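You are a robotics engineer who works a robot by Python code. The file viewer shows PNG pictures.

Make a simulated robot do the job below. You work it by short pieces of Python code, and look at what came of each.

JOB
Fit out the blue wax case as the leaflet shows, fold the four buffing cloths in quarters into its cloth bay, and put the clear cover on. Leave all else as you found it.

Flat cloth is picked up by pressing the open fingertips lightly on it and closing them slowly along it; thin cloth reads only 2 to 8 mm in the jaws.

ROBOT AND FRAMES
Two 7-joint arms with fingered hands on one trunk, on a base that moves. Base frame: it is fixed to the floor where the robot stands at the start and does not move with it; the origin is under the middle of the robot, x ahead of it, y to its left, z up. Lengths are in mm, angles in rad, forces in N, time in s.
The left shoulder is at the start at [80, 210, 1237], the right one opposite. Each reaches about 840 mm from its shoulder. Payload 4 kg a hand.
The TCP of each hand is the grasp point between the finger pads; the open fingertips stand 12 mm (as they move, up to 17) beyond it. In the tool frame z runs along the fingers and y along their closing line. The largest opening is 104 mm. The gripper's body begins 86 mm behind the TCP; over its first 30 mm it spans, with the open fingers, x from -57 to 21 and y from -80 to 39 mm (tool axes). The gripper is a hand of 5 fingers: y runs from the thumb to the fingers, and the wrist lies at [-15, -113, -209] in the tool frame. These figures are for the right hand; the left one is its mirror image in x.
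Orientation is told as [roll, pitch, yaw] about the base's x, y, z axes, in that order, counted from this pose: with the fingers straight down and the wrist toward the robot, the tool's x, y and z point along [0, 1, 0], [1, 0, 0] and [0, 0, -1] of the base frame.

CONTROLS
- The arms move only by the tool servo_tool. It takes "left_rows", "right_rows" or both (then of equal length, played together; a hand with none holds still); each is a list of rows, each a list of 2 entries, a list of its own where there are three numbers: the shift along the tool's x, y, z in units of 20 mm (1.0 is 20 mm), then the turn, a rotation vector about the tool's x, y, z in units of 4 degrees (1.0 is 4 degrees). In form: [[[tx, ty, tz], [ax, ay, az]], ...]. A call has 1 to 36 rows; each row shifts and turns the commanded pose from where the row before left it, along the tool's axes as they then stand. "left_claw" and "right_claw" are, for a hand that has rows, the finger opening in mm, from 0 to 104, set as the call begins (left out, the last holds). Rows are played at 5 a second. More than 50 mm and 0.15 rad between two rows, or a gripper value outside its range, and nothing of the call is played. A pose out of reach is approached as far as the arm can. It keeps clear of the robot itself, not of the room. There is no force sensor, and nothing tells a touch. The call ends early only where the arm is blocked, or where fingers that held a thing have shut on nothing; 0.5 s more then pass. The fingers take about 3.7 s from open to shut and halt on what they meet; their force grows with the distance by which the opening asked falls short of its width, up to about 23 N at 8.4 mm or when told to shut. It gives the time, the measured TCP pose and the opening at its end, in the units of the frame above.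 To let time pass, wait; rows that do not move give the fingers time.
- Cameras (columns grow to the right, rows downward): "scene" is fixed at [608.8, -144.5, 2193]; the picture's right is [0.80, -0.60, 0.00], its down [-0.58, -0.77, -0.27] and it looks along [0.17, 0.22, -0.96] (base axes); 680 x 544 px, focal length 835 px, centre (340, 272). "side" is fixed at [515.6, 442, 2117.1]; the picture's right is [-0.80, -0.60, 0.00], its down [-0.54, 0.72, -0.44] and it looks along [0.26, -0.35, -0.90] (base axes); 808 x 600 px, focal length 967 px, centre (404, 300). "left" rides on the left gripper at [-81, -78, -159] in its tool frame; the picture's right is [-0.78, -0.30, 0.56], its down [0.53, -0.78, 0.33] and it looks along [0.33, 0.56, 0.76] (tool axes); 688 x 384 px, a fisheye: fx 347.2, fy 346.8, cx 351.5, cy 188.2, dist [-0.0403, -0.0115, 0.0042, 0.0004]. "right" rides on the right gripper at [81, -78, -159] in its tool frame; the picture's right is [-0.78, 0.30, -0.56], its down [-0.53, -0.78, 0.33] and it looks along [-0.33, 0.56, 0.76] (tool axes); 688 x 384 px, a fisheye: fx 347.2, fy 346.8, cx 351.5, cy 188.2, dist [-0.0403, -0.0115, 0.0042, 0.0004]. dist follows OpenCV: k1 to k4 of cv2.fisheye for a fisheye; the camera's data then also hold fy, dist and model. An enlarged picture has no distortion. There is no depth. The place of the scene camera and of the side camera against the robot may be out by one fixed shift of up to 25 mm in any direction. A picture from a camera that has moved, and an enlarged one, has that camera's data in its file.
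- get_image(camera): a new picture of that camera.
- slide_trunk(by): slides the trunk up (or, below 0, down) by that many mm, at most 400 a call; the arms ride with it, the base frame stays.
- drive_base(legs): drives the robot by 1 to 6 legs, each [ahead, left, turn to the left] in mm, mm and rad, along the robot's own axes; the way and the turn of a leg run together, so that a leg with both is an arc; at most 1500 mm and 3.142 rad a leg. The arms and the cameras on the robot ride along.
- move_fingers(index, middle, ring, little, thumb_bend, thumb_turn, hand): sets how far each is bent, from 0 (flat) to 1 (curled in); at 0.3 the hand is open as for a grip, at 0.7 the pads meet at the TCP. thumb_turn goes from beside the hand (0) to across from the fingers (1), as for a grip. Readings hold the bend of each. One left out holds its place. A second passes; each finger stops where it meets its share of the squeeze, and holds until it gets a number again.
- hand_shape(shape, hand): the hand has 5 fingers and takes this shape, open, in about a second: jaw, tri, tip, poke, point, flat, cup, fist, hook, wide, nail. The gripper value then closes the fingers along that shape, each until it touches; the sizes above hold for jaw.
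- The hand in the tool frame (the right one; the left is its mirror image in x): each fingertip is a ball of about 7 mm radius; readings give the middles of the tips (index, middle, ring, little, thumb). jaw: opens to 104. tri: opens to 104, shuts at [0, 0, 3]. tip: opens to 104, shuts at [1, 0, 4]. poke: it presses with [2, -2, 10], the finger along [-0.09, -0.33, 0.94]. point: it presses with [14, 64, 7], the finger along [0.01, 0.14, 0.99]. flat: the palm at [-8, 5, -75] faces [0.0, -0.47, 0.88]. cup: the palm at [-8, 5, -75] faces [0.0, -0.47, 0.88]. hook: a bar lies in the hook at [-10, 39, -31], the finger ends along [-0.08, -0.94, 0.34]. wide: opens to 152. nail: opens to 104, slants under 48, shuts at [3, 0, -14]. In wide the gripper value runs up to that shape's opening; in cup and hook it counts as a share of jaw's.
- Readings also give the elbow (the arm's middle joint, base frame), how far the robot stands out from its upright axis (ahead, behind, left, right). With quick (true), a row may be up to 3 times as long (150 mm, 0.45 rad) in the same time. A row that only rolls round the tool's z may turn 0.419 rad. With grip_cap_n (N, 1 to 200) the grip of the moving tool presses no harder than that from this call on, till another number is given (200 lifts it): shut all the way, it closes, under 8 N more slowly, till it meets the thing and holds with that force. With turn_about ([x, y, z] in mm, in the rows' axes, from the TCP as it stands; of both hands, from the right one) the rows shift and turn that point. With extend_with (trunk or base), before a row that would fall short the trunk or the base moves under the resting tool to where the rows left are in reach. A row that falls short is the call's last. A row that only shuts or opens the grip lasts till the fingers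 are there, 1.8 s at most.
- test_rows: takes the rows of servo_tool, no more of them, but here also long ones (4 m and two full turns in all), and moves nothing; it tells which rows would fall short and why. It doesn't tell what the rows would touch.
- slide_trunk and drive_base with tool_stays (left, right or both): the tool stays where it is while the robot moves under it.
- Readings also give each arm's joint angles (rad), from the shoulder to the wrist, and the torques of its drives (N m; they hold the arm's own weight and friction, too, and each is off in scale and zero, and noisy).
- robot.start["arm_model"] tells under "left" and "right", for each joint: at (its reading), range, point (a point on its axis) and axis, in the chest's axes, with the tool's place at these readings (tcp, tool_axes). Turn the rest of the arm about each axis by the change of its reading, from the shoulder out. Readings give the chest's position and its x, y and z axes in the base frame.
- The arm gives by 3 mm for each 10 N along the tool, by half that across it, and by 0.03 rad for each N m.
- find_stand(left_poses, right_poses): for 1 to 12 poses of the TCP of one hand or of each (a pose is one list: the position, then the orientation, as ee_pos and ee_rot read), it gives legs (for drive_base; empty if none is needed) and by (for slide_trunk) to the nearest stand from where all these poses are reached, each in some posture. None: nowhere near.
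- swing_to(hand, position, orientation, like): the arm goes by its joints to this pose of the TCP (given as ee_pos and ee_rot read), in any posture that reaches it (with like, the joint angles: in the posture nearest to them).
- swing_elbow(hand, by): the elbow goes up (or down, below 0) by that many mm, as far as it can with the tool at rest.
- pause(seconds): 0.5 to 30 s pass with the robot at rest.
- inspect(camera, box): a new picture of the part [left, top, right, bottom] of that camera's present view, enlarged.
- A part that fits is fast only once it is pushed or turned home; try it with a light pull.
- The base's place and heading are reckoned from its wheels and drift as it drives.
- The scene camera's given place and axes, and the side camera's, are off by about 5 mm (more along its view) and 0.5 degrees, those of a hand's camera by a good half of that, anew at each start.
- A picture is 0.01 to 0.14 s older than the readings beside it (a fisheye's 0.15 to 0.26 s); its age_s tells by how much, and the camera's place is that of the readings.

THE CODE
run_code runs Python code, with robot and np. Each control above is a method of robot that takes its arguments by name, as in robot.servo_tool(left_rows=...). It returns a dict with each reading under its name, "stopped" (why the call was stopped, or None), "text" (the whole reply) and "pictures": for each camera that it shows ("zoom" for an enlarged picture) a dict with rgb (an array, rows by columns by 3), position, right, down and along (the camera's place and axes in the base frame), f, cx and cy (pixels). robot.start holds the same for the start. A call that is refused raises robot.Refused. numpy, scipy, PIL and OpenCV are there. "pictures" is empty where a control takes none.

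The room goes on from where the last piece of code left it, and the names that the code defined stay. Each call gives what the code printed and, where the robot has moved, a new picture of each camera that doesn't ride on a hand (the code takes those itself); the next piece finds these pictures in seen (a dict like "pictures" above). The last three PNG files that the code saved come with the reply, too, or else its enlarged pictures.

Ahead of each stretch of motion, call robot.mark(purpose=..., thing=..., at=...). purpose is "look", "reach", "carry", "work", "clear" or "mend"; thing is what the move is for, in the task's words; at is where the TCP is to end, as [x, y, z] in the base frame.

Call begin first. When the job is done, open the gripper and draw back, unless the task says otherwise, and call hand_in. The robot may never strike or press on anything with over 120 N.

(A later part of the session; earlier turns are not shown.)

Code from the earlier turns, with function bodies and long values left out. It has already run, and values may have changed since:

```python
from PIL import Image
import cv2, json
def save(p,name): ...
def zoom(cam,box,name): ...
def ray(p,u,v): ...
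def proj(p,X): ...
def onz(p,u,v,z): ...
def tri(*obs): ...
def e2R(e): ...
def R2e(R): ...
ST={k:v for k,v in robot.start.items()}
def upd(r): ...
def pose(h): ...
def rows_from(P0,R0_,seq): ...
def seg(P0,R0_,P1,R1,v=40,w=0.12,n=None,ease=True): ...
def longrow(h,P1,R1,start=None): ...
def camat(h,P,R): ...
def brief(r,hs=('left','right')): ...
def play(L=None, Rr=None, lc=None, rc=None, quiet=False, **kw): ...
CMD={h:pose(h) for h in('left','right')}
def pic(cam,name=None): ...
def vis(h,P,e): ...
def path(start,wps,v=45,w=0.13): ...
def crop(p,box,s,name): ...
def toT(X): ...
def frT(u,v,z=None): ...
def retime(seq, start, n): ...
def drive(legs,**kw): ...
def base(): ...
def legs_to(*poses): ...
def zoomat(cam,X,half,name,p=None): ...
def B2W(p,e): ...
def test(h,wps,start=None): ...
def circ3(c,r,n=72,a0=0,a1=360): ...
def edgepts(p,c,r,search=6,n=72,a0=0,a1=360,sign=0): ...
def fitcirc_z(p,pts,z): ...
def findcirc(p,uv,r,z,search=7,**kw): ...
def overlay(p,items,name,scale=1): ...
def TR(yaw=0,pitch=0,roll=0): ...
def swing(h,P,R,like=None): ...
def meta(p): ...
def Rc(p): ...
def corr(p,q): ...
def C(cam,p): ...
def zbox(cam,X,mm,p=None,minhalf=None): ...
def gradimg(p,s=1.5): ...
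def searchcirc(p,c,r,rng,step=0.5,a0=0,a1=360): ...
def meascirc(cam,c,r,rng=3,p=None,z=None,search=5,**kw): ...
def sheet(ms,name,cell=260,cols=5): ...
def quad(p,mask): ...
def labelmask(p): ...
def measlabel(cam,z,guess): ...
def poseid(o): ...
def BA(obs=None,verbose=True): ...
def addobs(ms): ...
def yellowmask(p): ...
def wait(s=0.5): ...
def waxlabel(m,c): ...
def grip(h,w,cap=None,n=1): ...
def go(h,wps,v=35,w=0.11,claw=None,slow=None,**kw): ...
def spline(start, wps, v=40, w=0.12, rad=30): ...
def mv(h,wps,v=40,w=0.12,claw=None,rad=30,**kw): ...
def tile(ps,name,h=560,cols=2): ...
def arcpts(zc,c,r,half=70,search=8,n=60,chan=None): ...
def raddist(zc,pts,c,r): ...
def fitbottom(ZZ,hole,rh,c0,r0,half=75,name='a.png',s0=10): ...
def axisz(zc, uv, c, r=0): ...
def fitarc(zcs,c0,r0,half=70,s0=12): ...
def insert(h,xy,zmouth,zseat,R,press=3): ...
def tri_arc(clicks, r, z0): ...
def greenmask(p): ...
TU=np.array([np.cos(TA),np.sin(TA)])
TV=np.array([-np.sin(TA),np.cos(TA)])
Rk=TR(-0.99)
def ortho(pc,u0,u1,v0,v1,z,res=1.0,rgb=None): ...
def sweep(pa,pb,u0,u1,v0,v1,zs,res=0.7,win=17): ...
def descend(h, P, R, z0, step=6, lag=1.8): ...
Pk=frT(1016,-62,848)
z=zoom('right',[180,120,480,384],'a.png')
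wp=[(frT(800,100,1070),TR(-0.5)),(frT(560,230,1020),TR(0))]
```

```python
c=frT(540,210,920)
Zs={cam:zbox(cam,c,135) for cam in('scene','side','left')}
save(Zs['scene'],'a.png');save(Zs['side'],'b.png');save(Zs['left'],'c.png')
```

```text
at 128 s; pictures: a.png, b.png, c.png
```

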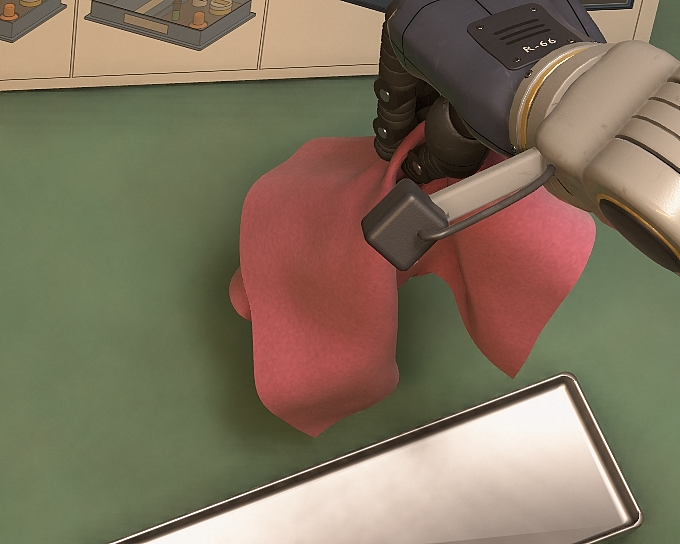

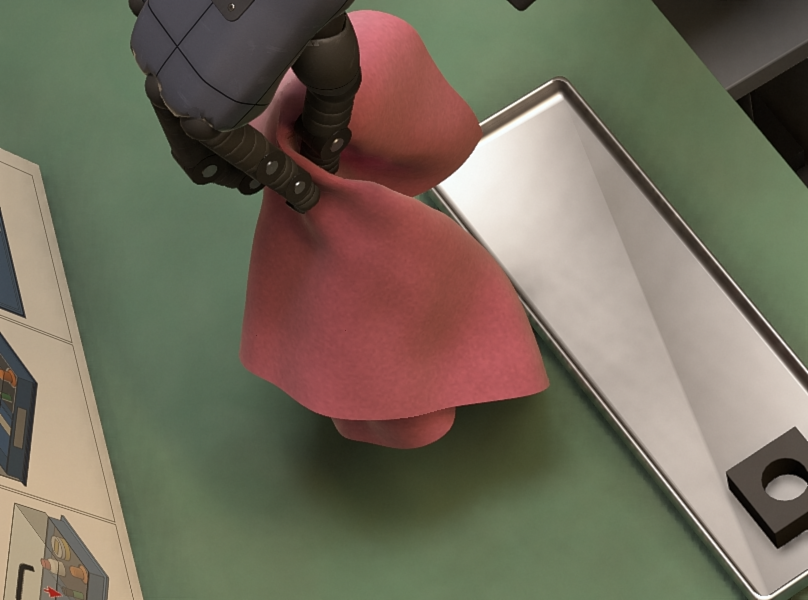

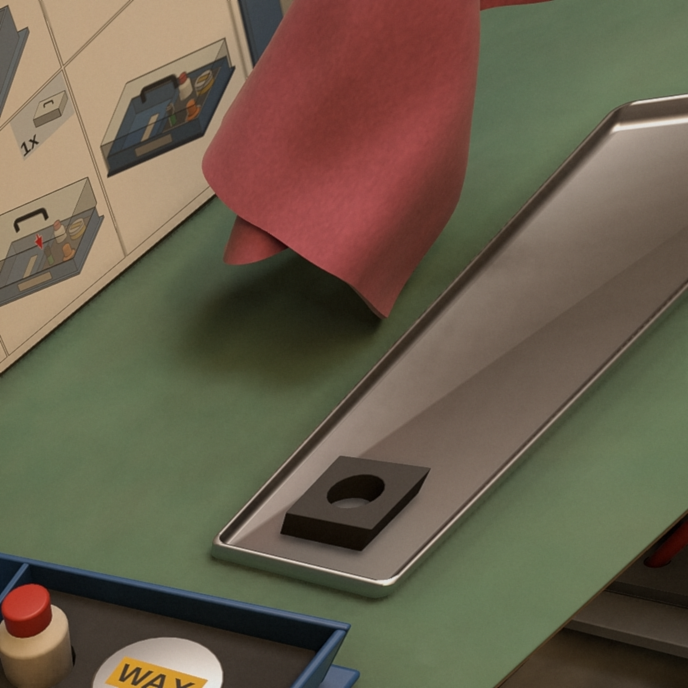

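```python
cs,cd,cl=[C(k_,Zs[k_]) for k_ in('scene','side','left')]
Pp=pose('right')[0]
for n,ob in[('A',[(cs,314,437),(cl,386,318)]),('A?',[(cs,314,437),(cd,549,388)]),('B',[(cs,514,378),(cd,481,128)]),('lobe',[(cs,230,292),(cd,405,448)]),('lobe',[(cs,230,292),(cl,225,262)]),('bulge',[(cd,241,360),(cs,310,138)])]:
    X,e=tri(*ob); print(n,toT(X),e,np.linalg.norm(X-Pp))
zl=robot.inspect(camera='left',box=[560,0,688,90])['pictures']['zoom']; save(zl,'a.png')
```

```text
A [527.07 161.6  817.86] [0.17 0.17] 215.64267325660657
A? [528.04 162.78 808.47] [2.08 2.08] 223.94754156031567
B [598.38 134.26 918.14] [0.93 0.93] 144.4910491522803
lobe [507.12 239.29 860.99] [3.35 3.35] 167.59252800857914
lobe [498.82 234.87 875.5 ] [1.8 1.8] 156.85732241007688
bulge [556.19 282.55 919.54] [2. 2.] 112.78211387163276
at 128 s; pictures: a.png
```

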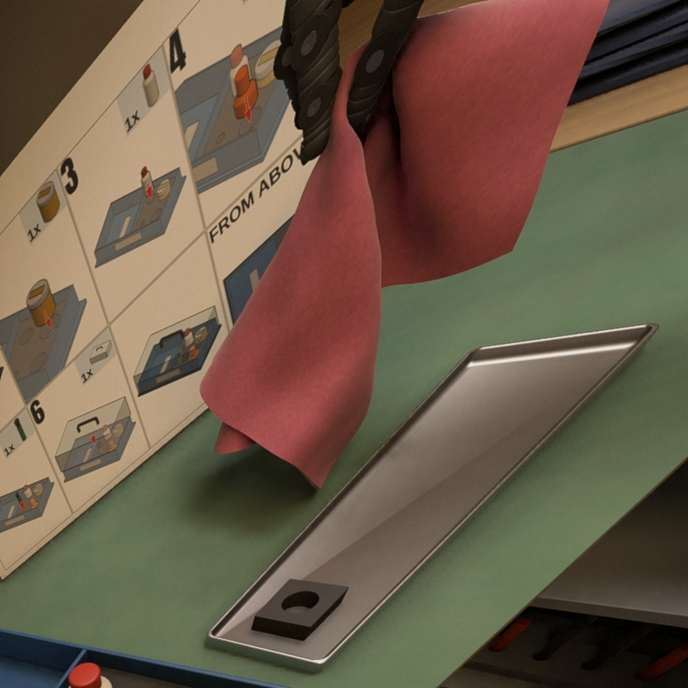

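```python
wp=[(frT(395,255,1018),TR(0)),(frT(400,255,998),TR(0)),(frT(560,258,905),TR(0)),(frT(552,258,830),TR(0))]
if test('right',wp):
    robot.mark(purpose='work',thing='buffing cloth',at=wp[-1][0].tolist())
    mv('right',wp,v=22,rad=16); wait()
    c=frT(520,250,820)
    Zs={cam:zbox(cam,c,190) for cam in('scene','side')}
    Zs['right']=pic('right')
    tile([z for z in Zs.values() if z],'a.png')
```

```text
right every row is in reach
t 132.6 stopped: None
  right [1135.1  107.7  829. ] [-0.002, 0.0, 1.279] grip 0.0
at 133 s; pictures: scene, side, a.png
```

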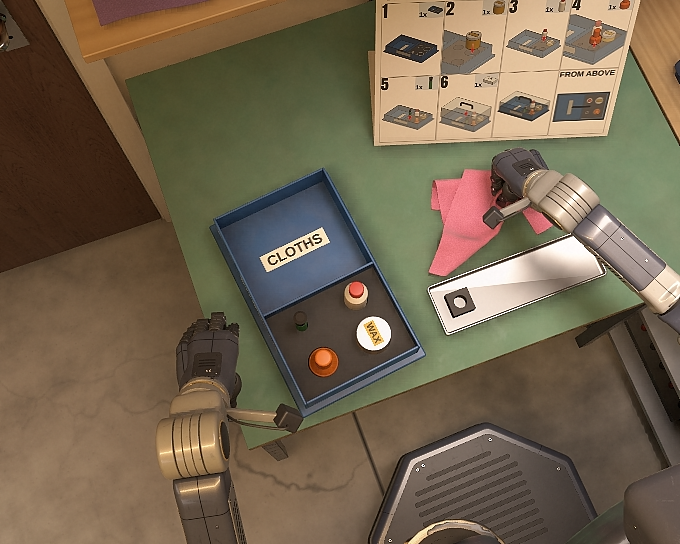

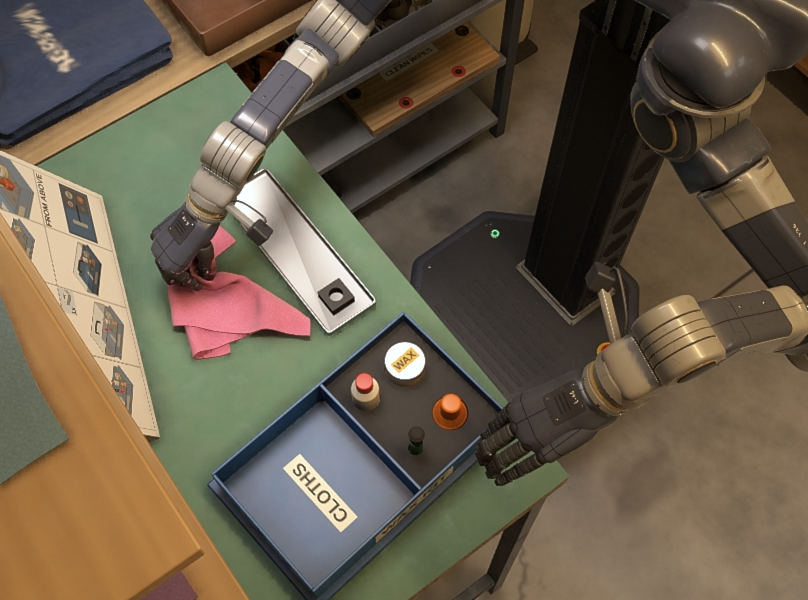

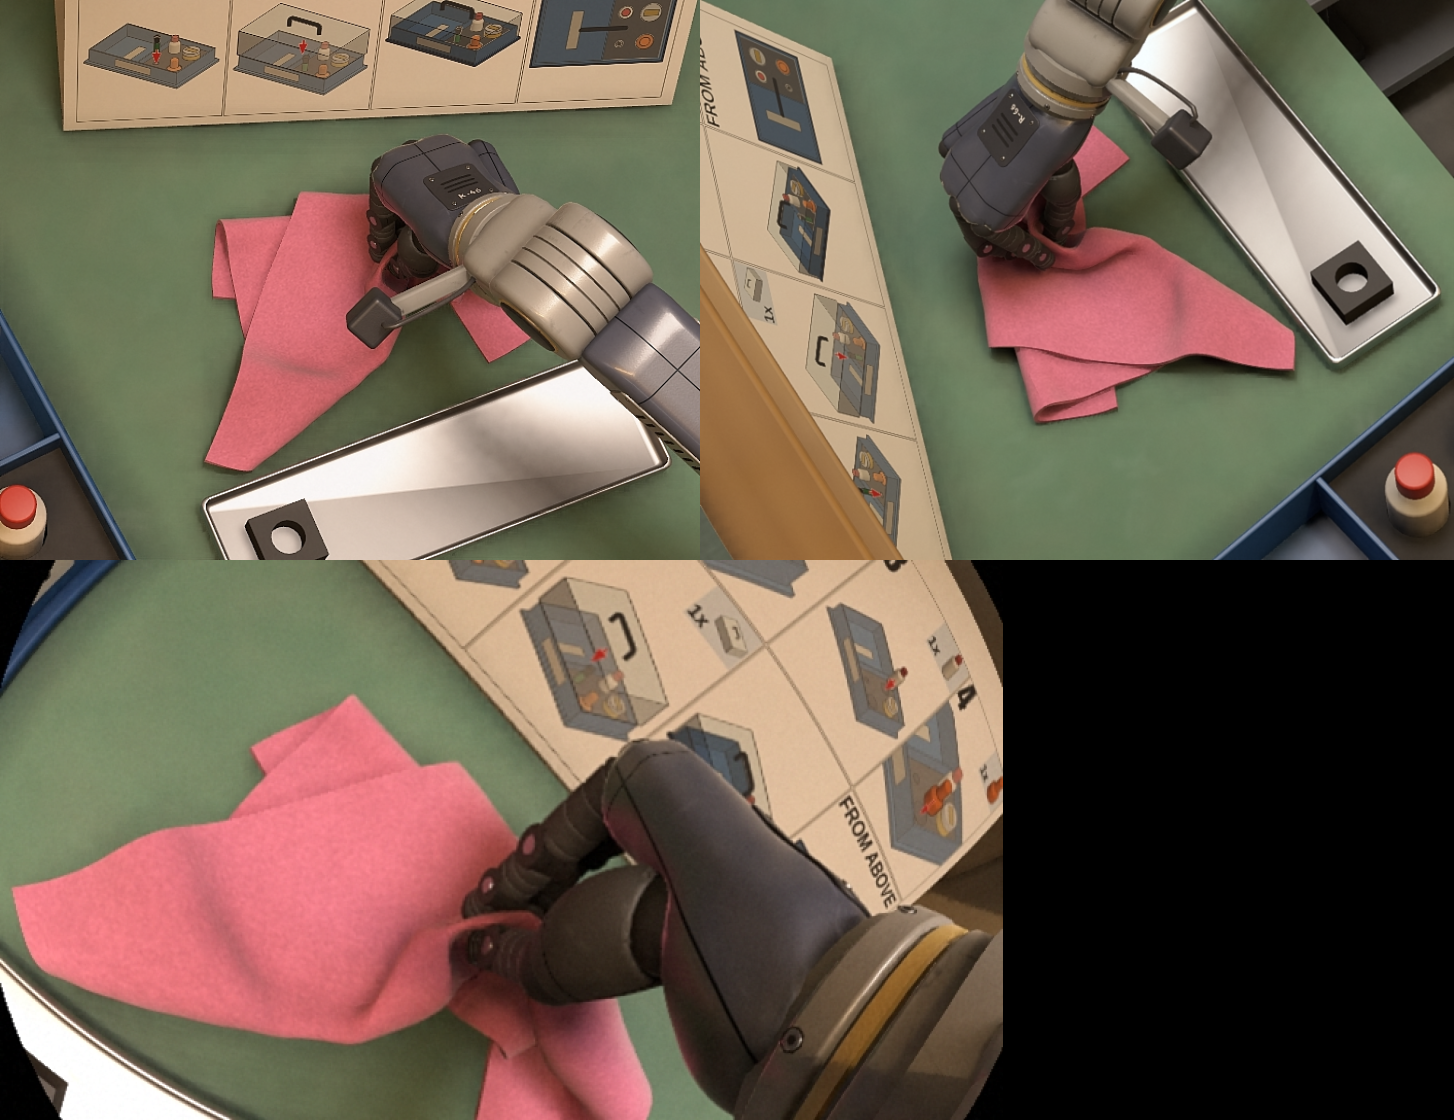

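```python
robot.mark(purpose='clear',thing='buffing cloth',at=frT(700,150,930).tolist())
play(None,[CMD['right']]*3,rc=36)
mv('right',[(frT(552,250,890),TR(0)),(frT(720,160,940),TR(0))],v=35,claw=45); wait()
def topview(name,box=(300,900,-20,480),z=802,res=0.8,cams=('scene','side'),marks=None):
    u0,u1,v0,v1=box; ims=[]; out={}
    for cam in cams:
        p=pic(cam); pc=C(cam,p); cs_=proj(pc,[frT(u,v,z) for u in(u0,u1) for v in(v0,v1)]); Hh,W=p['rgb'].shape[:2]
        b=[max(0,int(cs_[:,0].min())),max(0,int(cs_[:,1].min())),min(W,int(cs_[:,0].max())+1),min(Hh,int(cs_[:,1].max())+1)]
        zc=C(cam,robot.inspect(camera=cam,box=b)['pictures']['zoom']); out[cam]=zc
        im=ortho(zc,u0,u1,v0,v1,z,res).copy()
        for u in range(int(np.ceil(u0/50)*50),int(u1),50):
            for v in range(int(np.ceil(v0/50)*50),int(v1),50):
                cv2.drawMarker(im,(int((u-u0)/res),int((v1-v)/res)),(255,255,255),cv2.MARKER_CROSS,5,1)
            cv2.putText(im,str(u),(int((u-u0)/res)-12,im.shape[0]-4),cv2.FONT_HERSHEY_SIMPLEX,0.38,(255,255,0),1)
        for v in range(int(np.ceil(v0/50)*50),int(v1),50): cv2.putText(im,str(v),(2,int((v1-v)/res)+4),cv2.FONT_HERSHEY_SIMPLEX,0.38,(255,255,0),1)
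        for m in marks or []: cv2.circle(im,(int((m[0]-u0)/res),int((v1-m[1])/res)),4,(0,255,255),1)
        ims.append(im)
    Image.fromarray(np.hstack(ims)).save(name); return out
TVW=topview('a.png',box=(330,730,80,430),res=0.55)
```

```text
t 134.6 stopped: None
  right [1135.1  107.3  829.2] [0.0, 0.0, 1.279] grip 37.3
t 136.8 stopped: None
  right [1268.1  -35.1  939.7] [0.0, -0.002, 1.279] grip 43.6
at 137 s; pictures: scene, side, a.png
```

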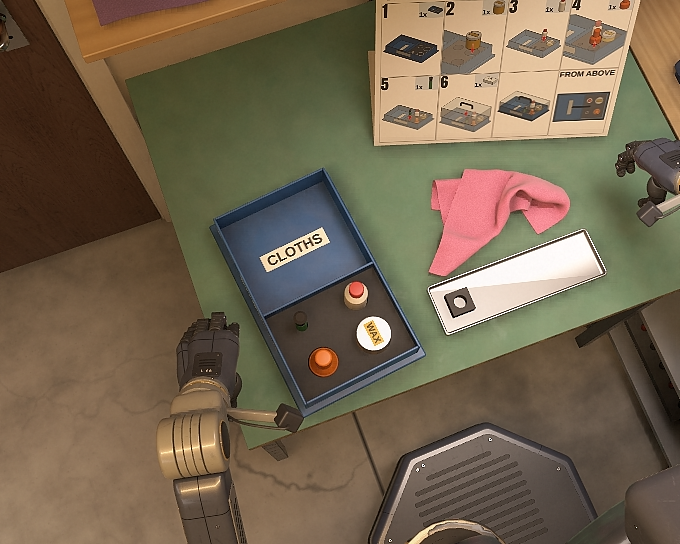

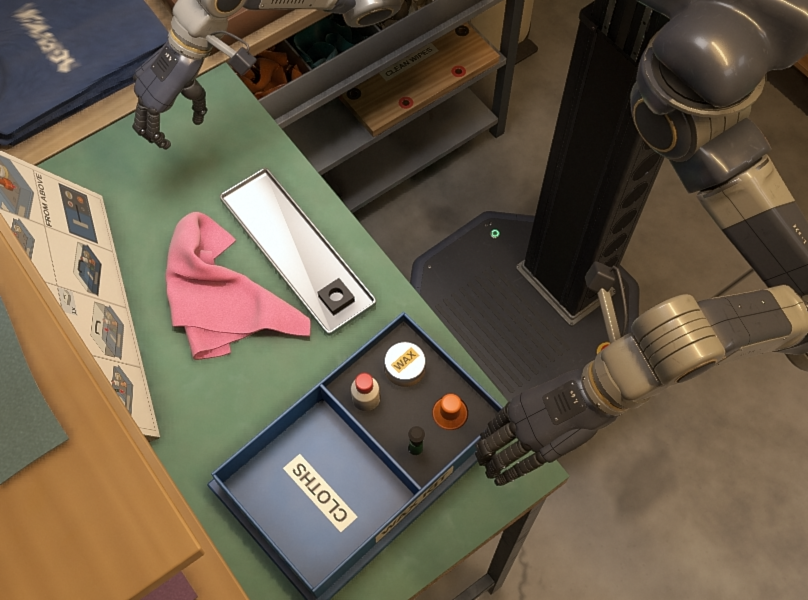

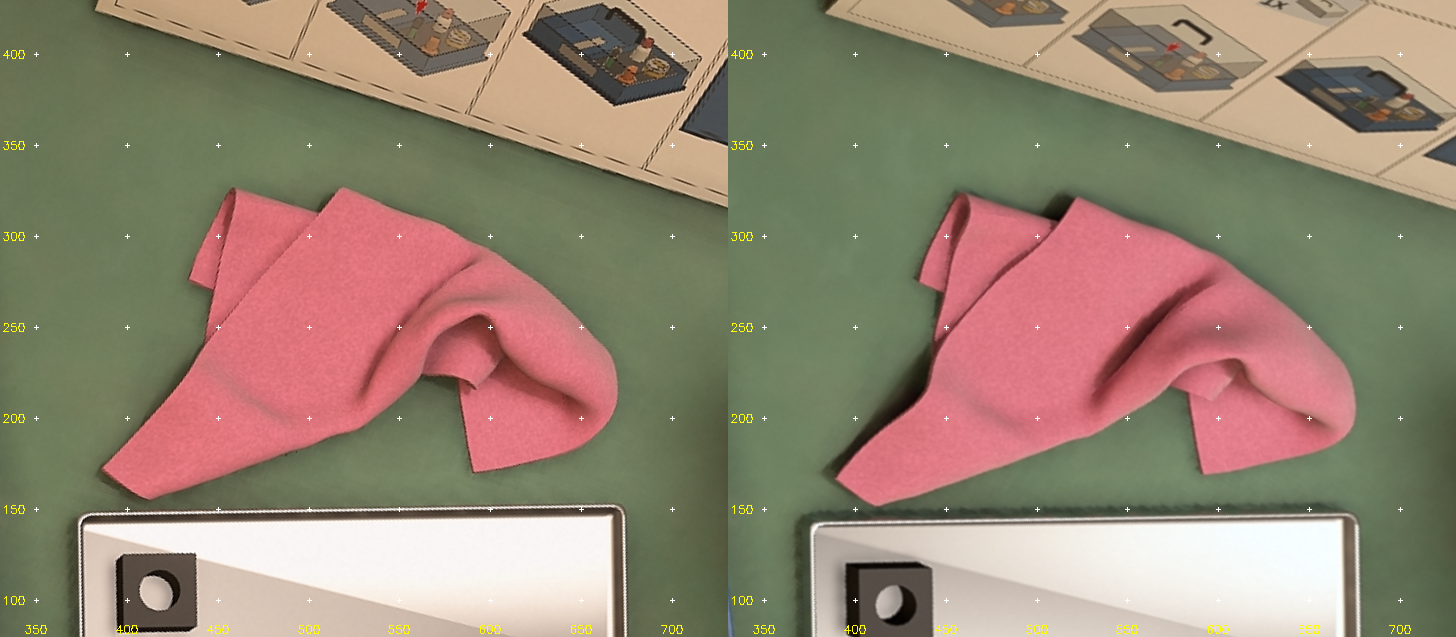

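```python
def both(wl,wr,v=35,w=0.12,lc=None,rc=None,rad=30,**kw):
    L=spline(CMD['left'],wl,v,w,rad) if wl else None; Rr=spline(CMD['right'],wr,v,w,rad) if wr else None
    if L and Rr:
        n=max(len(L),len(Rr)); L=retime(L,CMD['left'],n); Rr=retime(Rr,CMD['right'],n)
    return play(L,Rr,lc=lc,rc=rc,**kw)
def dirT(a): a=np.radians(a); return np.array([np.cos(a),np.sin(a)])
def RT(a,pitch=0,roll=0): return TR(np.radians(a-90),pitch,roll)   # a: direction thumb->fingers in table degrees
A=np.array([387.5,170.]); B=np.array([591,171.])
aA,aB=10,57
pA=A+14*dirT(aA); pB=B+16*dirT(aB)
wl=[(frT(250,150,1010),RT(40)),(frT(*pA,930),RT(aA)),(frT(*pA,830),RT(aA))]
wr=[(frT(*pB,890),RT(aB)),(frT(*pB,830),RT(aB))]
if test('left',wl) and test('right',wr):
    robot.mark(purpose='reach',thing='buffing cloth',at=frT(*pA,809).tolist())
    r=upd(robot.hand_shape(shape='tri',hand='left'))
    both(wl,wr,lc=36,rc=34); wait(0.5)
    print(ST['left_fingertips'],ST['right_fingertips'])
    Zs=[zbox('left',frT(*pA,805),55),zbox('right',frT(*pB,805),55)]
    tile(Zs,'a.png')
```

```text
left every row is in reach
right every row is in reach
t 142.6 stopped: None
  left [966.8  68.9 829.3] [0.002, 0.003, -0.112] grip 37.8
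  right [1159.3   23.8  829.8] [-0.003, 0.003, 0.709] grip 35.5
[[-7.9, 24.7, 4.2], [8.1, 25.2, 2.9], [25.1, -6.6, -55.4], [35.8, -8.1, -62.3], [-0.6, -26.1, 2.9]] [[9.2, 23.7, 4.0], [-8.5, 24.5, 4.5], [-24.9, -7.6, -56.7], [-36.1, -8.1, -61.8], [-0.2, -25.5, 2.5]]
at 143 s; pictures: scene, side, a.png
```

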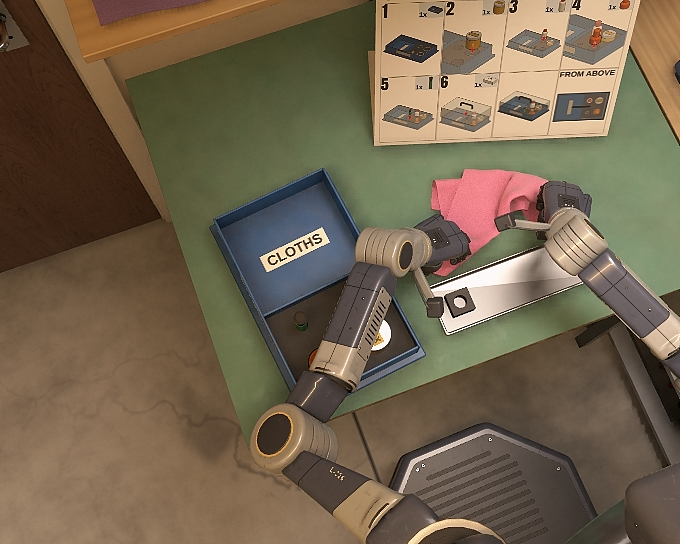

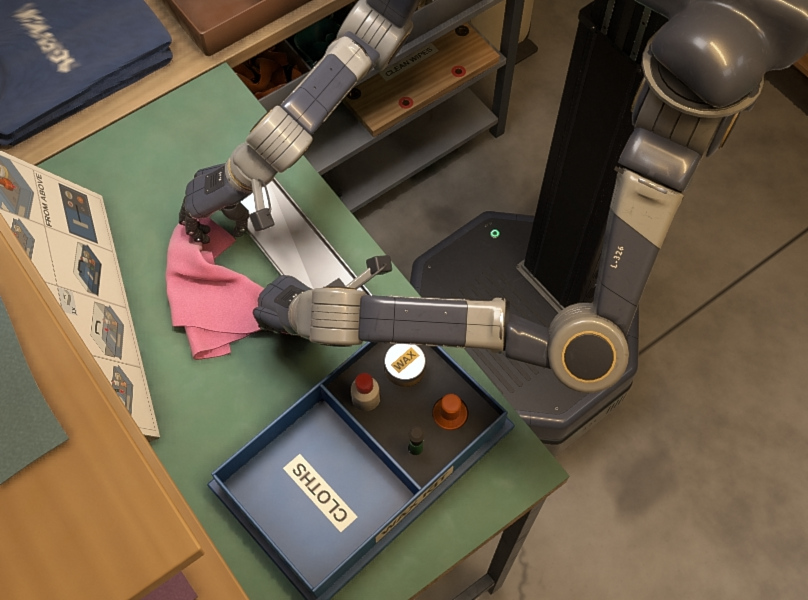

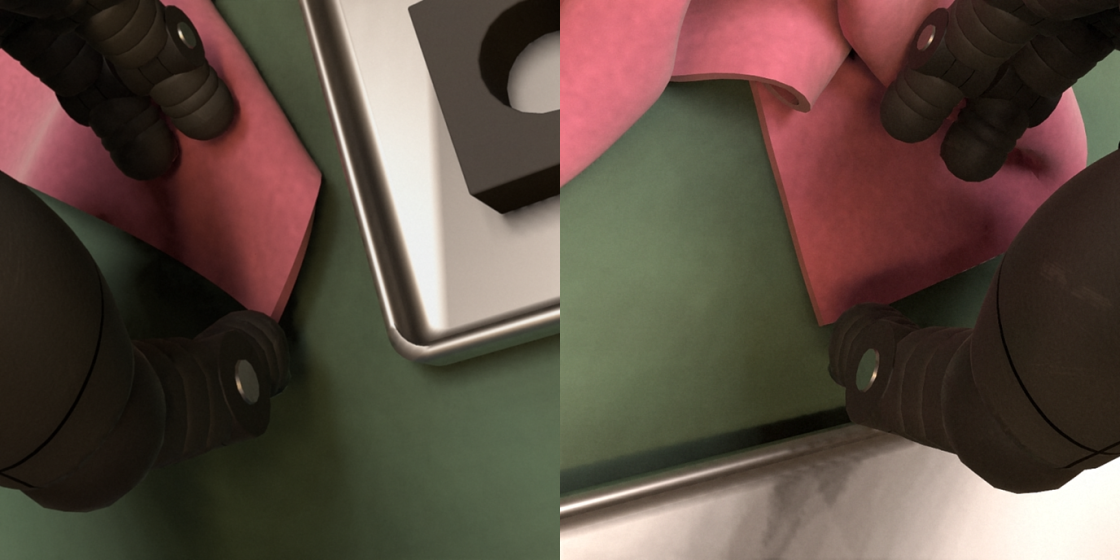

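```python
def tq(): return {h:np.array(ST[h+'_joint torques'])[[1,2,3,5]] for h in('left','right')}
for z in(816,812,809):
    n=2 if z==816 else 1
    play(seg(*CMD['left'],frT(*pA,z),RT(aA),n=n),seg(*CMD['right'],frT(*pB,z),RT(aB),n=n),quiet=True)
    print(z,[(pose(h)[0][2],tq()[h]) for h in('left','right')])
print(ST['left_fingertips'],ST['right_fingertips'])
```

```text
816 [(np.float64(816.2), array([10.93,  3.48,  4.54,  0.21])), (np.float64(815.4), array([8.94, 1.48, 8.41, 0.41]))]
812 [(np.float64(814.3), array([10.48,  2.94,  2.86,  0.03])), (np.float64(814.2), array([7.24, 1.03, 6.15, 0.24]))]
809 [(np.float64(813.7), array([ 9.16,  1.43,  1.53, -0.52])), (np.float64(813.4), array([ 4.87,  0.34,  4.03, -0.03]))]
[[-7.5, 23.2, 2.7], [9.8, 21.3, 2.8], [25.2, -7.9, -60.2], [35.9, -7.4, -66.1], [-1.1, -19.4, 2.3]] [[9.0, 23.4, 4.2], [-9.5, 23.2, 4.1], [-24.9, -7.6, -56.7], [-36.1, -8.1, -61.8], [-0.2, -25.5, 2.5]]
at 146 s; pictures: scene, side
```

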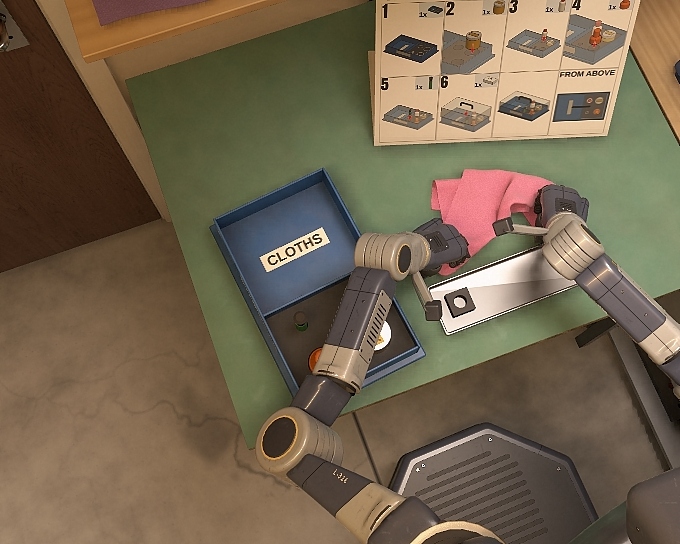

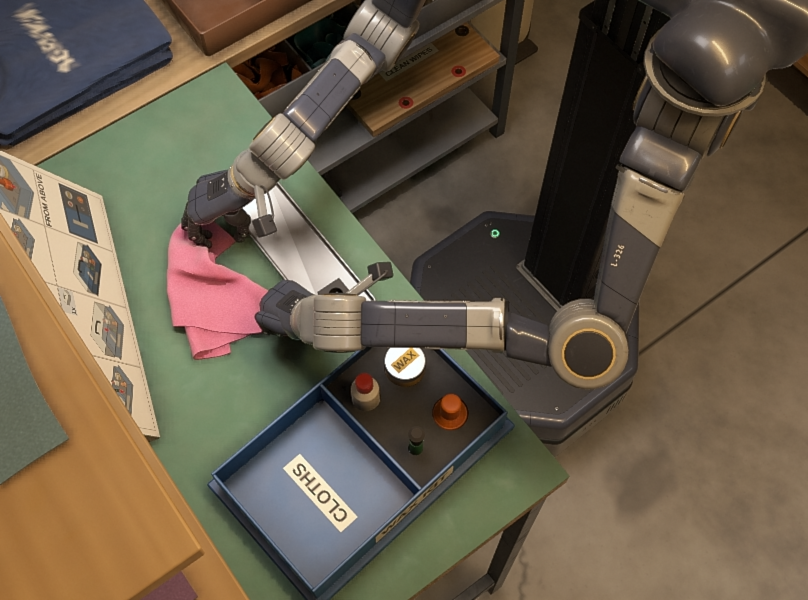

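```python
robot.mark(purpose='work',thing='buffing cloth',at=frT(*pA,812.5).tolist())
r=play([(frT(*pA,812.5),RT(aA))]*8,[(frT(*pB,812.5),RT(aB))]*8,lc=0,rc=0,grip_cap_n=7)
print(ST['left_fingertips'],ST['right_fingertips'],tq()); wait()
print(ST['left_grip_width'],ST['right_grip_width'])
Zs=[zbox('left',frT(*pA,810),55),zbox('right',frT(*pB,810),55)]
tile(Zs,'a.png')
```

```text
t 148.0 stopped: None
  left [967.7  67.9 814.1] [0.002, -0.004, -0.113] grip 14.9
  right [1160.6   24.2  814.6] [-0.002, -0.002, 0.709] grip 0.0
[[-7.8, 13.9, 3.1], [8.8, 11.0, 1.5], [25.3, -5.3, -64.7], [36.6, -5.2, -70.7], [-0.8, -7.7, 1.1]] [[9.4, 0.5, 4.4], [-7.8, 0.4, 5.4], [-24.9, -7.6, -56.7], [-36.1, -8.1, -61.8], [0.3, -7.2, 4.0]] {'left': array([11.13,  2.92,  2.85, -0.12]), 'right': array([ 6.83,  0.87,  6.22, -0.04])}
9.5 0.0
at 149 s; pictures: scene, side, a.png
```

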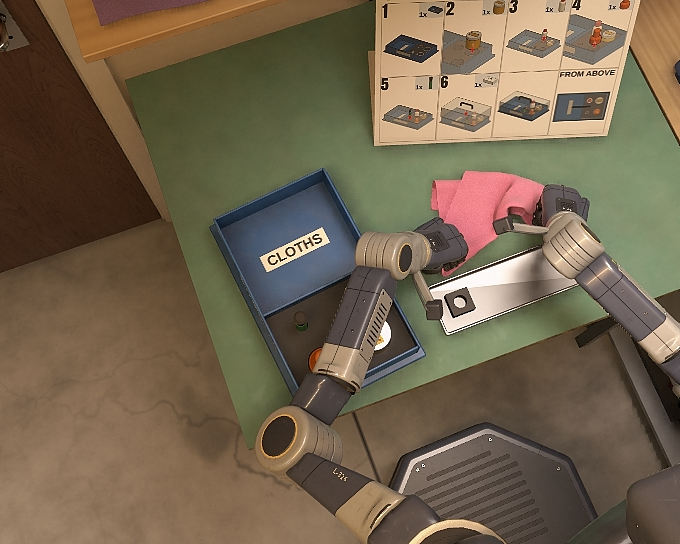

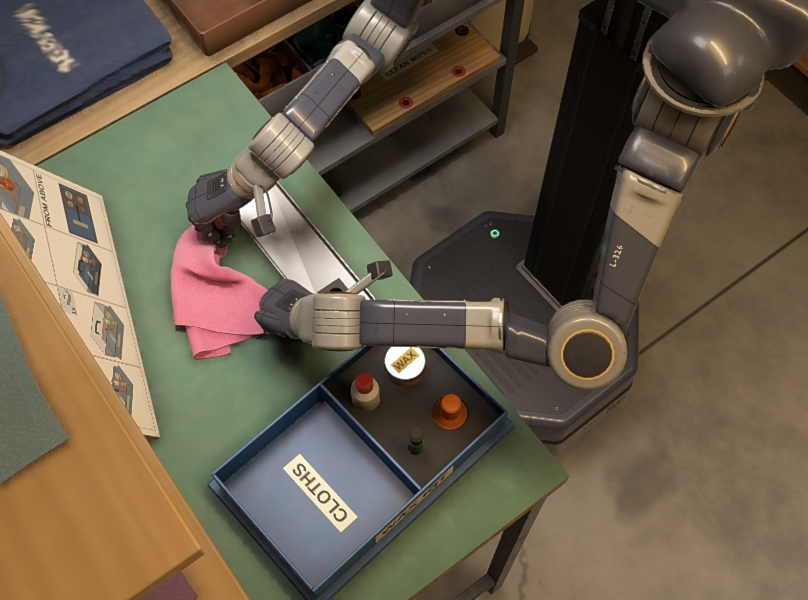

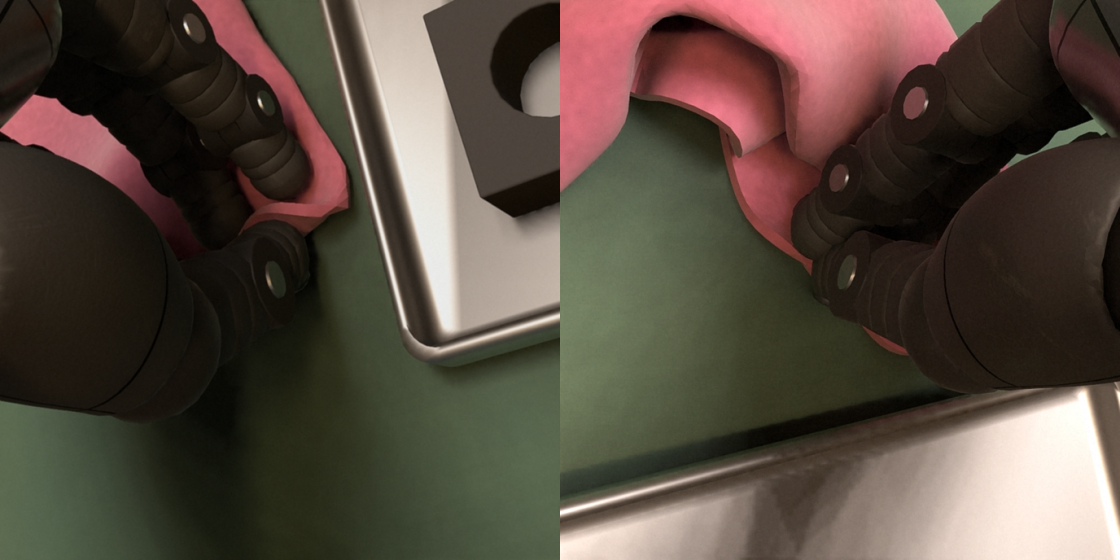

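```python
r=play([(frT(*pA,814),RT(aA))]*3+seg(frT(*pA,814),RT(aA),frT(*pA,860),RT(aA),n=4),[(frT(*pB,814),RT(aB))]*3+seg(frT(*pB,814),RT(aB),frT(*pB,860),RT(aB),n=4),lc=0,rc=0,grip_cap_n=23)
wait(); print(ST['left_fingertips'],ST['right_fingertips'])
Zs=[zbox('left',frT(*pA,850),65),zbox('right',frT(*pB,850),65)]
tile(Zs,'a.png')
```

```text
t 150.8 stopped: None
  left [966.   68.9 859.3] [0.002, 0.003, -0.112] grip 0.0
  right [1159.    23.8  860.3] [-0.002, 0.0, 0.7] grip 0.0
[[-10.9, 5.4, 3.7], [12.8, 2.0, 2.5], [25.2, -3.5, -65.0], [36.6, -5.2, -70.7], [-0.7, 1.2, -0.1]] [[9.8, 2.8, 3.6], [-8.6, 2.8, 3.2], [-25.4, -6.8, -60.5], [-37.3, -6.5, -66.1], [0.9, -3.9, 2.4]]
at 151 s; pictures: scene, side, a.png
```

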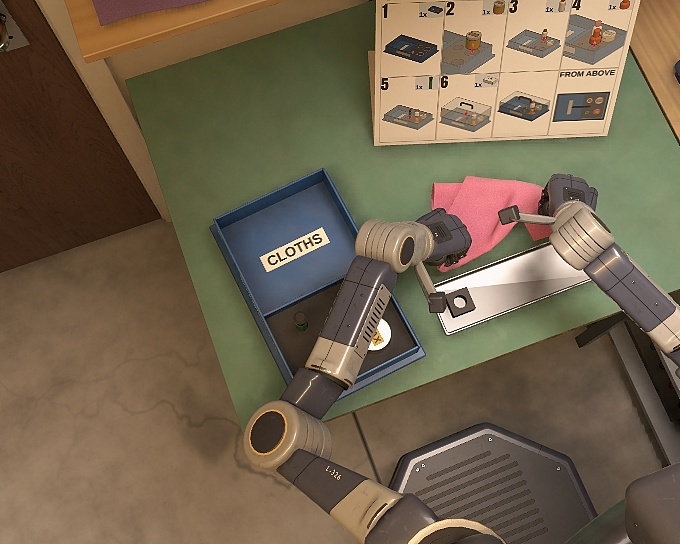

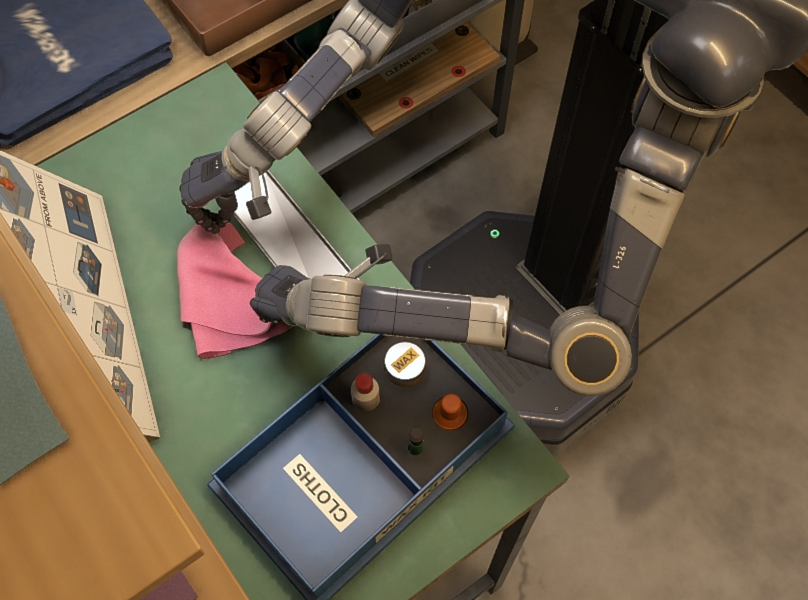

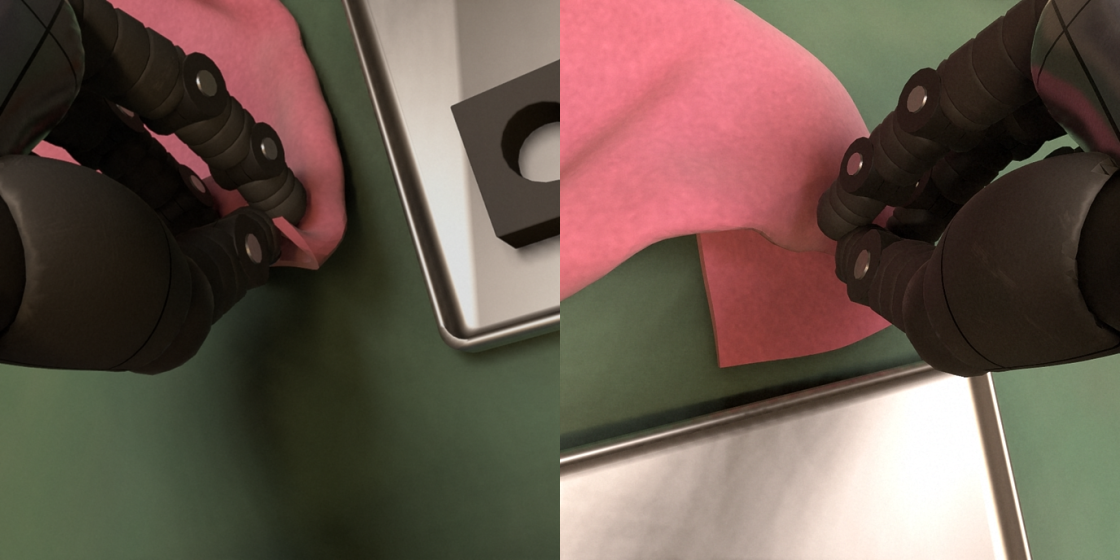

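```python
c=frT(520,220,830)
Zs=[zbox('scene',c,140),zbox('side',c,140),pic('right'),pic('left')]
tile(Zs[:2],'a.png',h=600); tile(Zs[2:],'b.png',h=384)
```

```text
at 151 s; pictures: a.png, b.png
```

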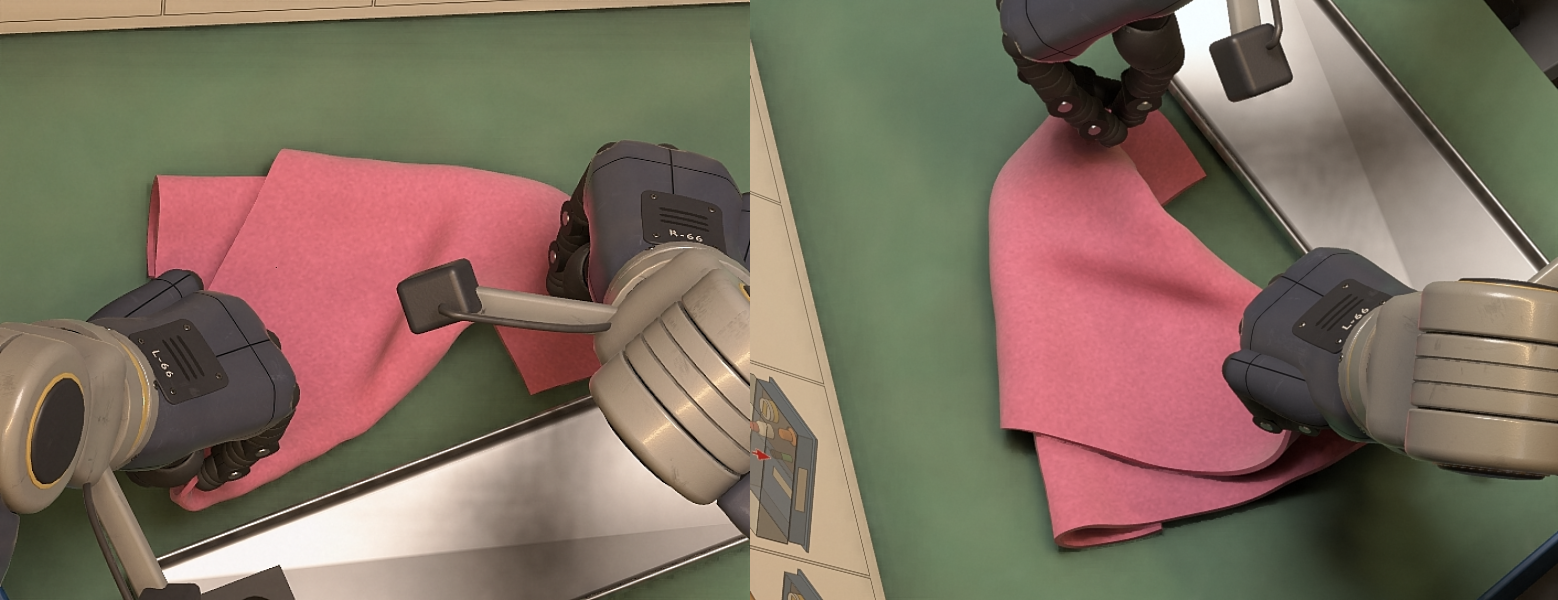

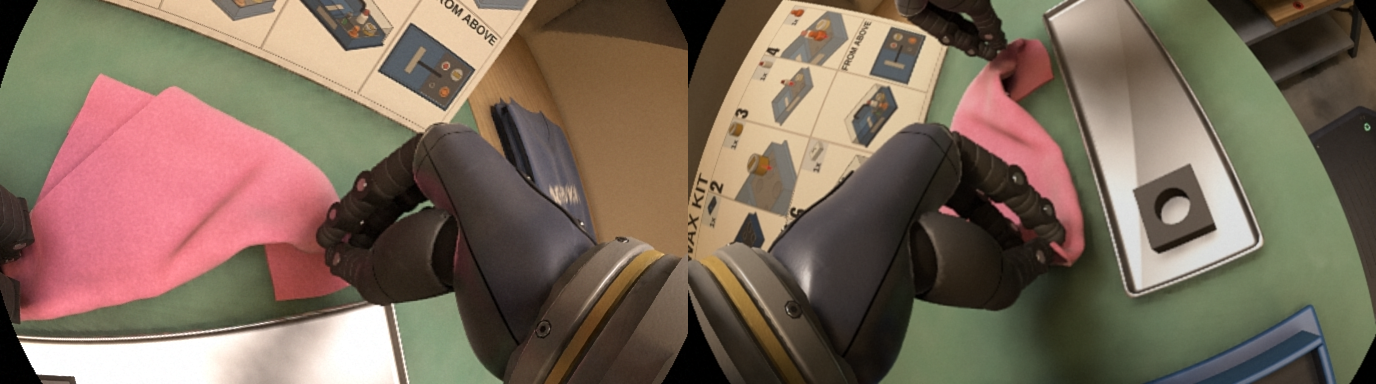

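```python
wl=[(frT(400,190,1000),RT(25)),(frT(400,200,1100),RT(40))]
wr=[(frT(605,195,1000),RT(75)),(frT(605,200,1100),RT(100))]
if test('left',wl) and test('right',wr):
    both(wl,wr,v=28); wait(1.0)
    c=frT(500,200,970)
    Zs={cam:zbox(cam,c,200) for cam in('scene','side')}; Zs['left']=pic('left'); Zs['right']=pic('right')
    tile([Zs['scene'],Zs['side']],'a.png',h=600); tile([Zs['left'],Zs['right']],'b.png',h=384)
```

```text
left every row is in reach
right every row is in reach
t 153.9 stopped: None
  left [ 973.3   95.  1099.6] [-0.002, 0.003, 0.407] grip 0.4
  right [1169.5   37.  1099.8] [0.0, -0.002, 1.457] grip 0.0
at 155 s; pictures: scene, side, a.png, b.png
```

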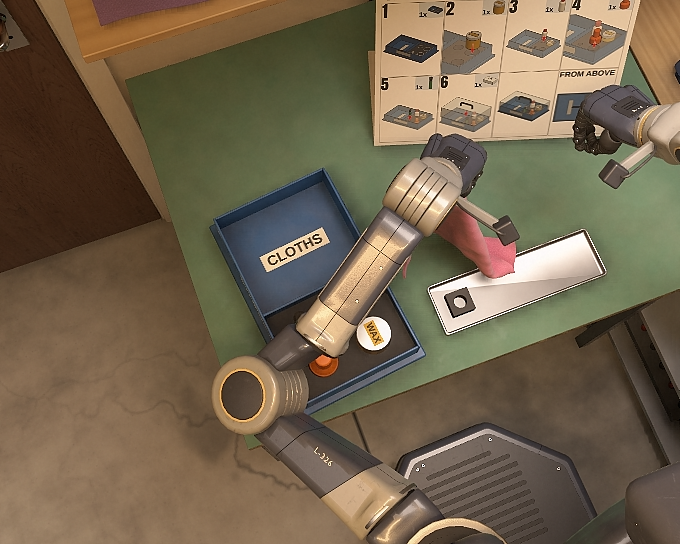

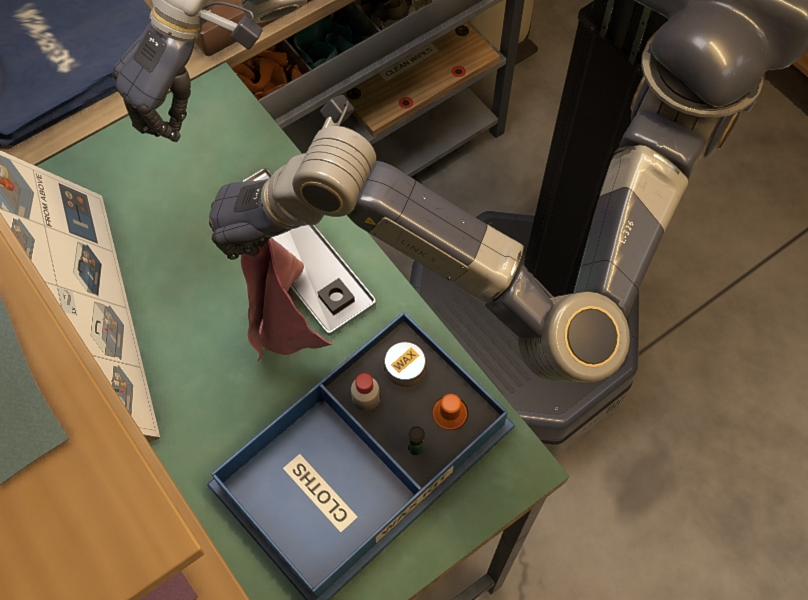

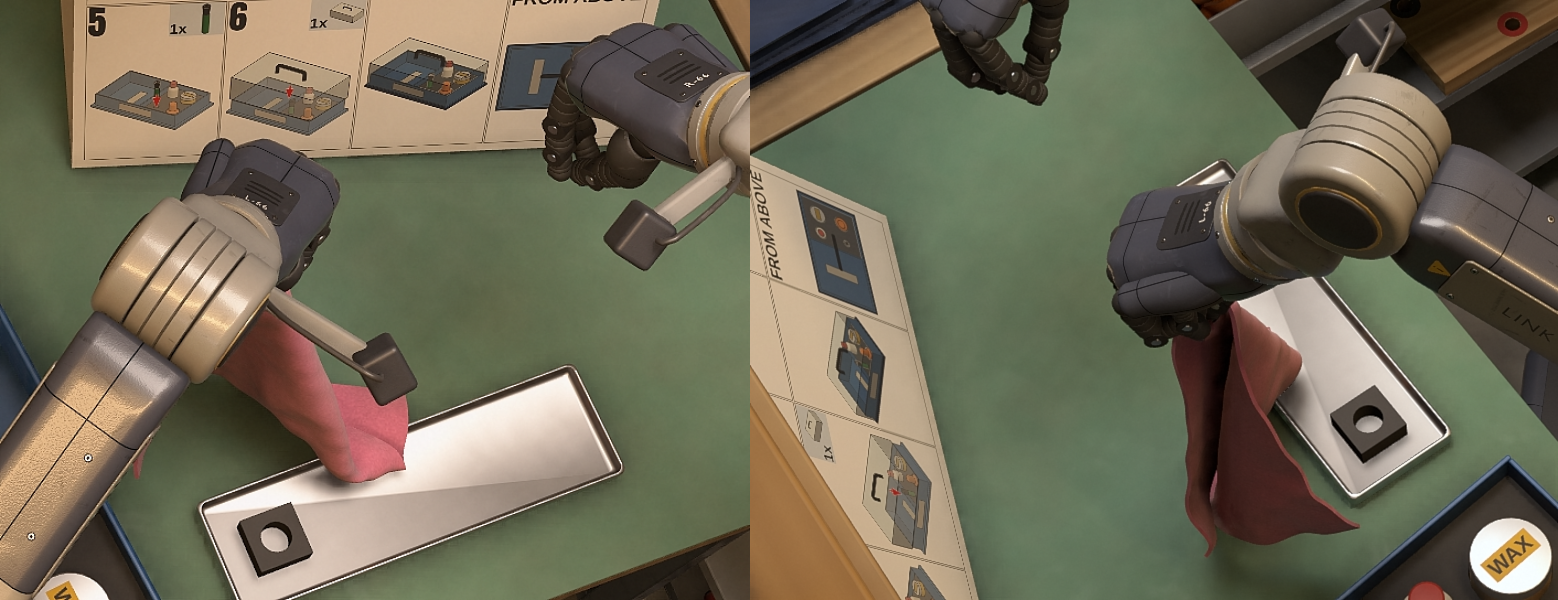

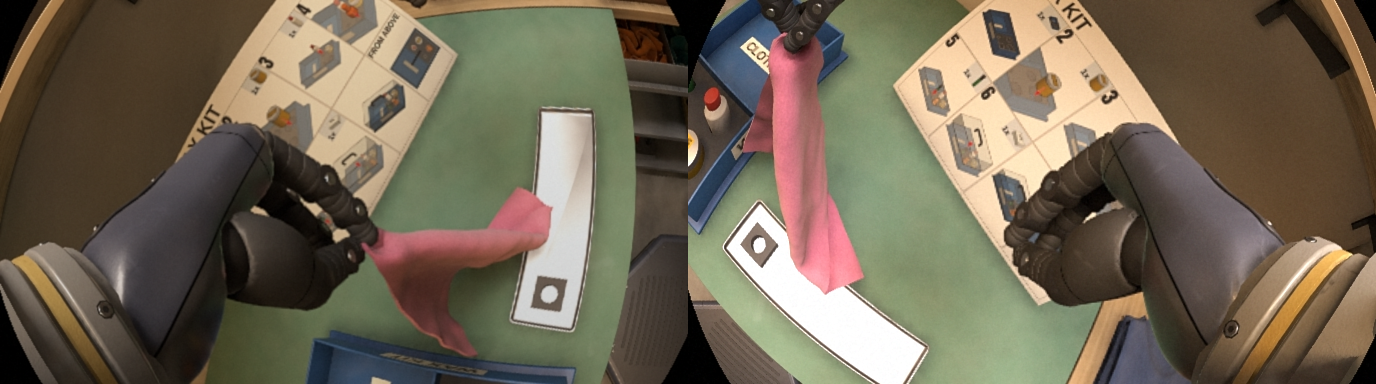

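```python
cs,cd,cl,cr=[C(k_,Zs[k_]) for k_ in('scene','side','left','right')]
PL=pose('left')[0]
X1,e=tri((cs,123,433),(cd,610,526),(cl,473,356),(cr,55,151)); print('side corner 1',toT(X1),e,np.linalg.norm(X1-PL))
Xb_,e=tri((cs,359,353),(cl,518,187),(cr,176,277)); print('bottom corner',toT(Xb_),e)
o,d=ray(cd,457,557); 
for t in np.arange(1200,1400,25): X=o+t*d; print(toT(X),np.linalg.norm(X-PL).round())
print(ST['left_joint angles'],ST['right_joint angles'])
```

```text
side corner 1 [327.88 164.14 870.08] [1.61 1.21 2.44 2.95] 243.09868497172303
bottom corner [544.9  173.82 805.36] [5.15 3.4  1.8 ]
[ 309.84  273.94 1009.53] 148.0
[319.71 271.38 986.71] 156.0
[329.57 268.82 963.88] 168.0
[339.44 266.27 941.05] 182.0
[349.31 263.71 918.23] 199.0
[359.18 261.16 895.4 ] 217.0
[369.05 258.6  872.57] 236.0
[378.92 256.04 849.74] 257.0
[0.354, 1.415, -1.122, 1.491, 1.271, -1.361, 0.138] [0.649, 1.038, -0.675, 1.812, 0.716, -1.854, 0.316]
at 155 s; pictures: none, as the robot has not moved
```

```python
def W3(u,v,z): return np.r_[u*TU+v*TV,z]     # table direction -> base direction
def Rwing(h,wing,tilt):
    # hand pinches a vertical wing that points toward table angle `wing`; fingers lean `tilt` deg from straight down toward the cloth
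    d=W3(*dirT(wing+180),0); zt=d*np.sin(np.radians(tilt))+np.array([0,0,-1.])*np.cos(np.radians(tilt))
    y=W3(*dirT(wing+90 if h=='right' else wing-90),0); return np.stack([np.cross(y,zt),y,zt],1)
wl=[(frT(400,230,1170),RT(125))]
test('left',wl)
for wing,tilt in[(292,45),(300,55),(310,45)]:
    Rw=Rwing('right',wing,tilt); Cn=frT(*(np.array([400,230])+80*dirT(wing)),935)
    print(wing,tilt,R2e(Rw)); test('right',[(frT(600,100,1060),RT(70)),(Cn-110*Rw[:,2],Rw),(Cn,Rw)])
```

```text
left every row is in reach
292 45 [0.79 0.   0.09]
right right hand would fall short: row 2, 3 (row 2: joint 6, 7 at its end (1 is at the shoulder); short by 35.0 mm and 0.262 rad; another posture of the arm reaches the last pose; with extend_with the robot looks for a place from which the rows are in reach)
300 55 [ 0.96 -0.    0.23]
right every row is in reach
310 45 [0.79 0.   0.41]
right every row is in reach
at 156 s; pictures: scene, side
```

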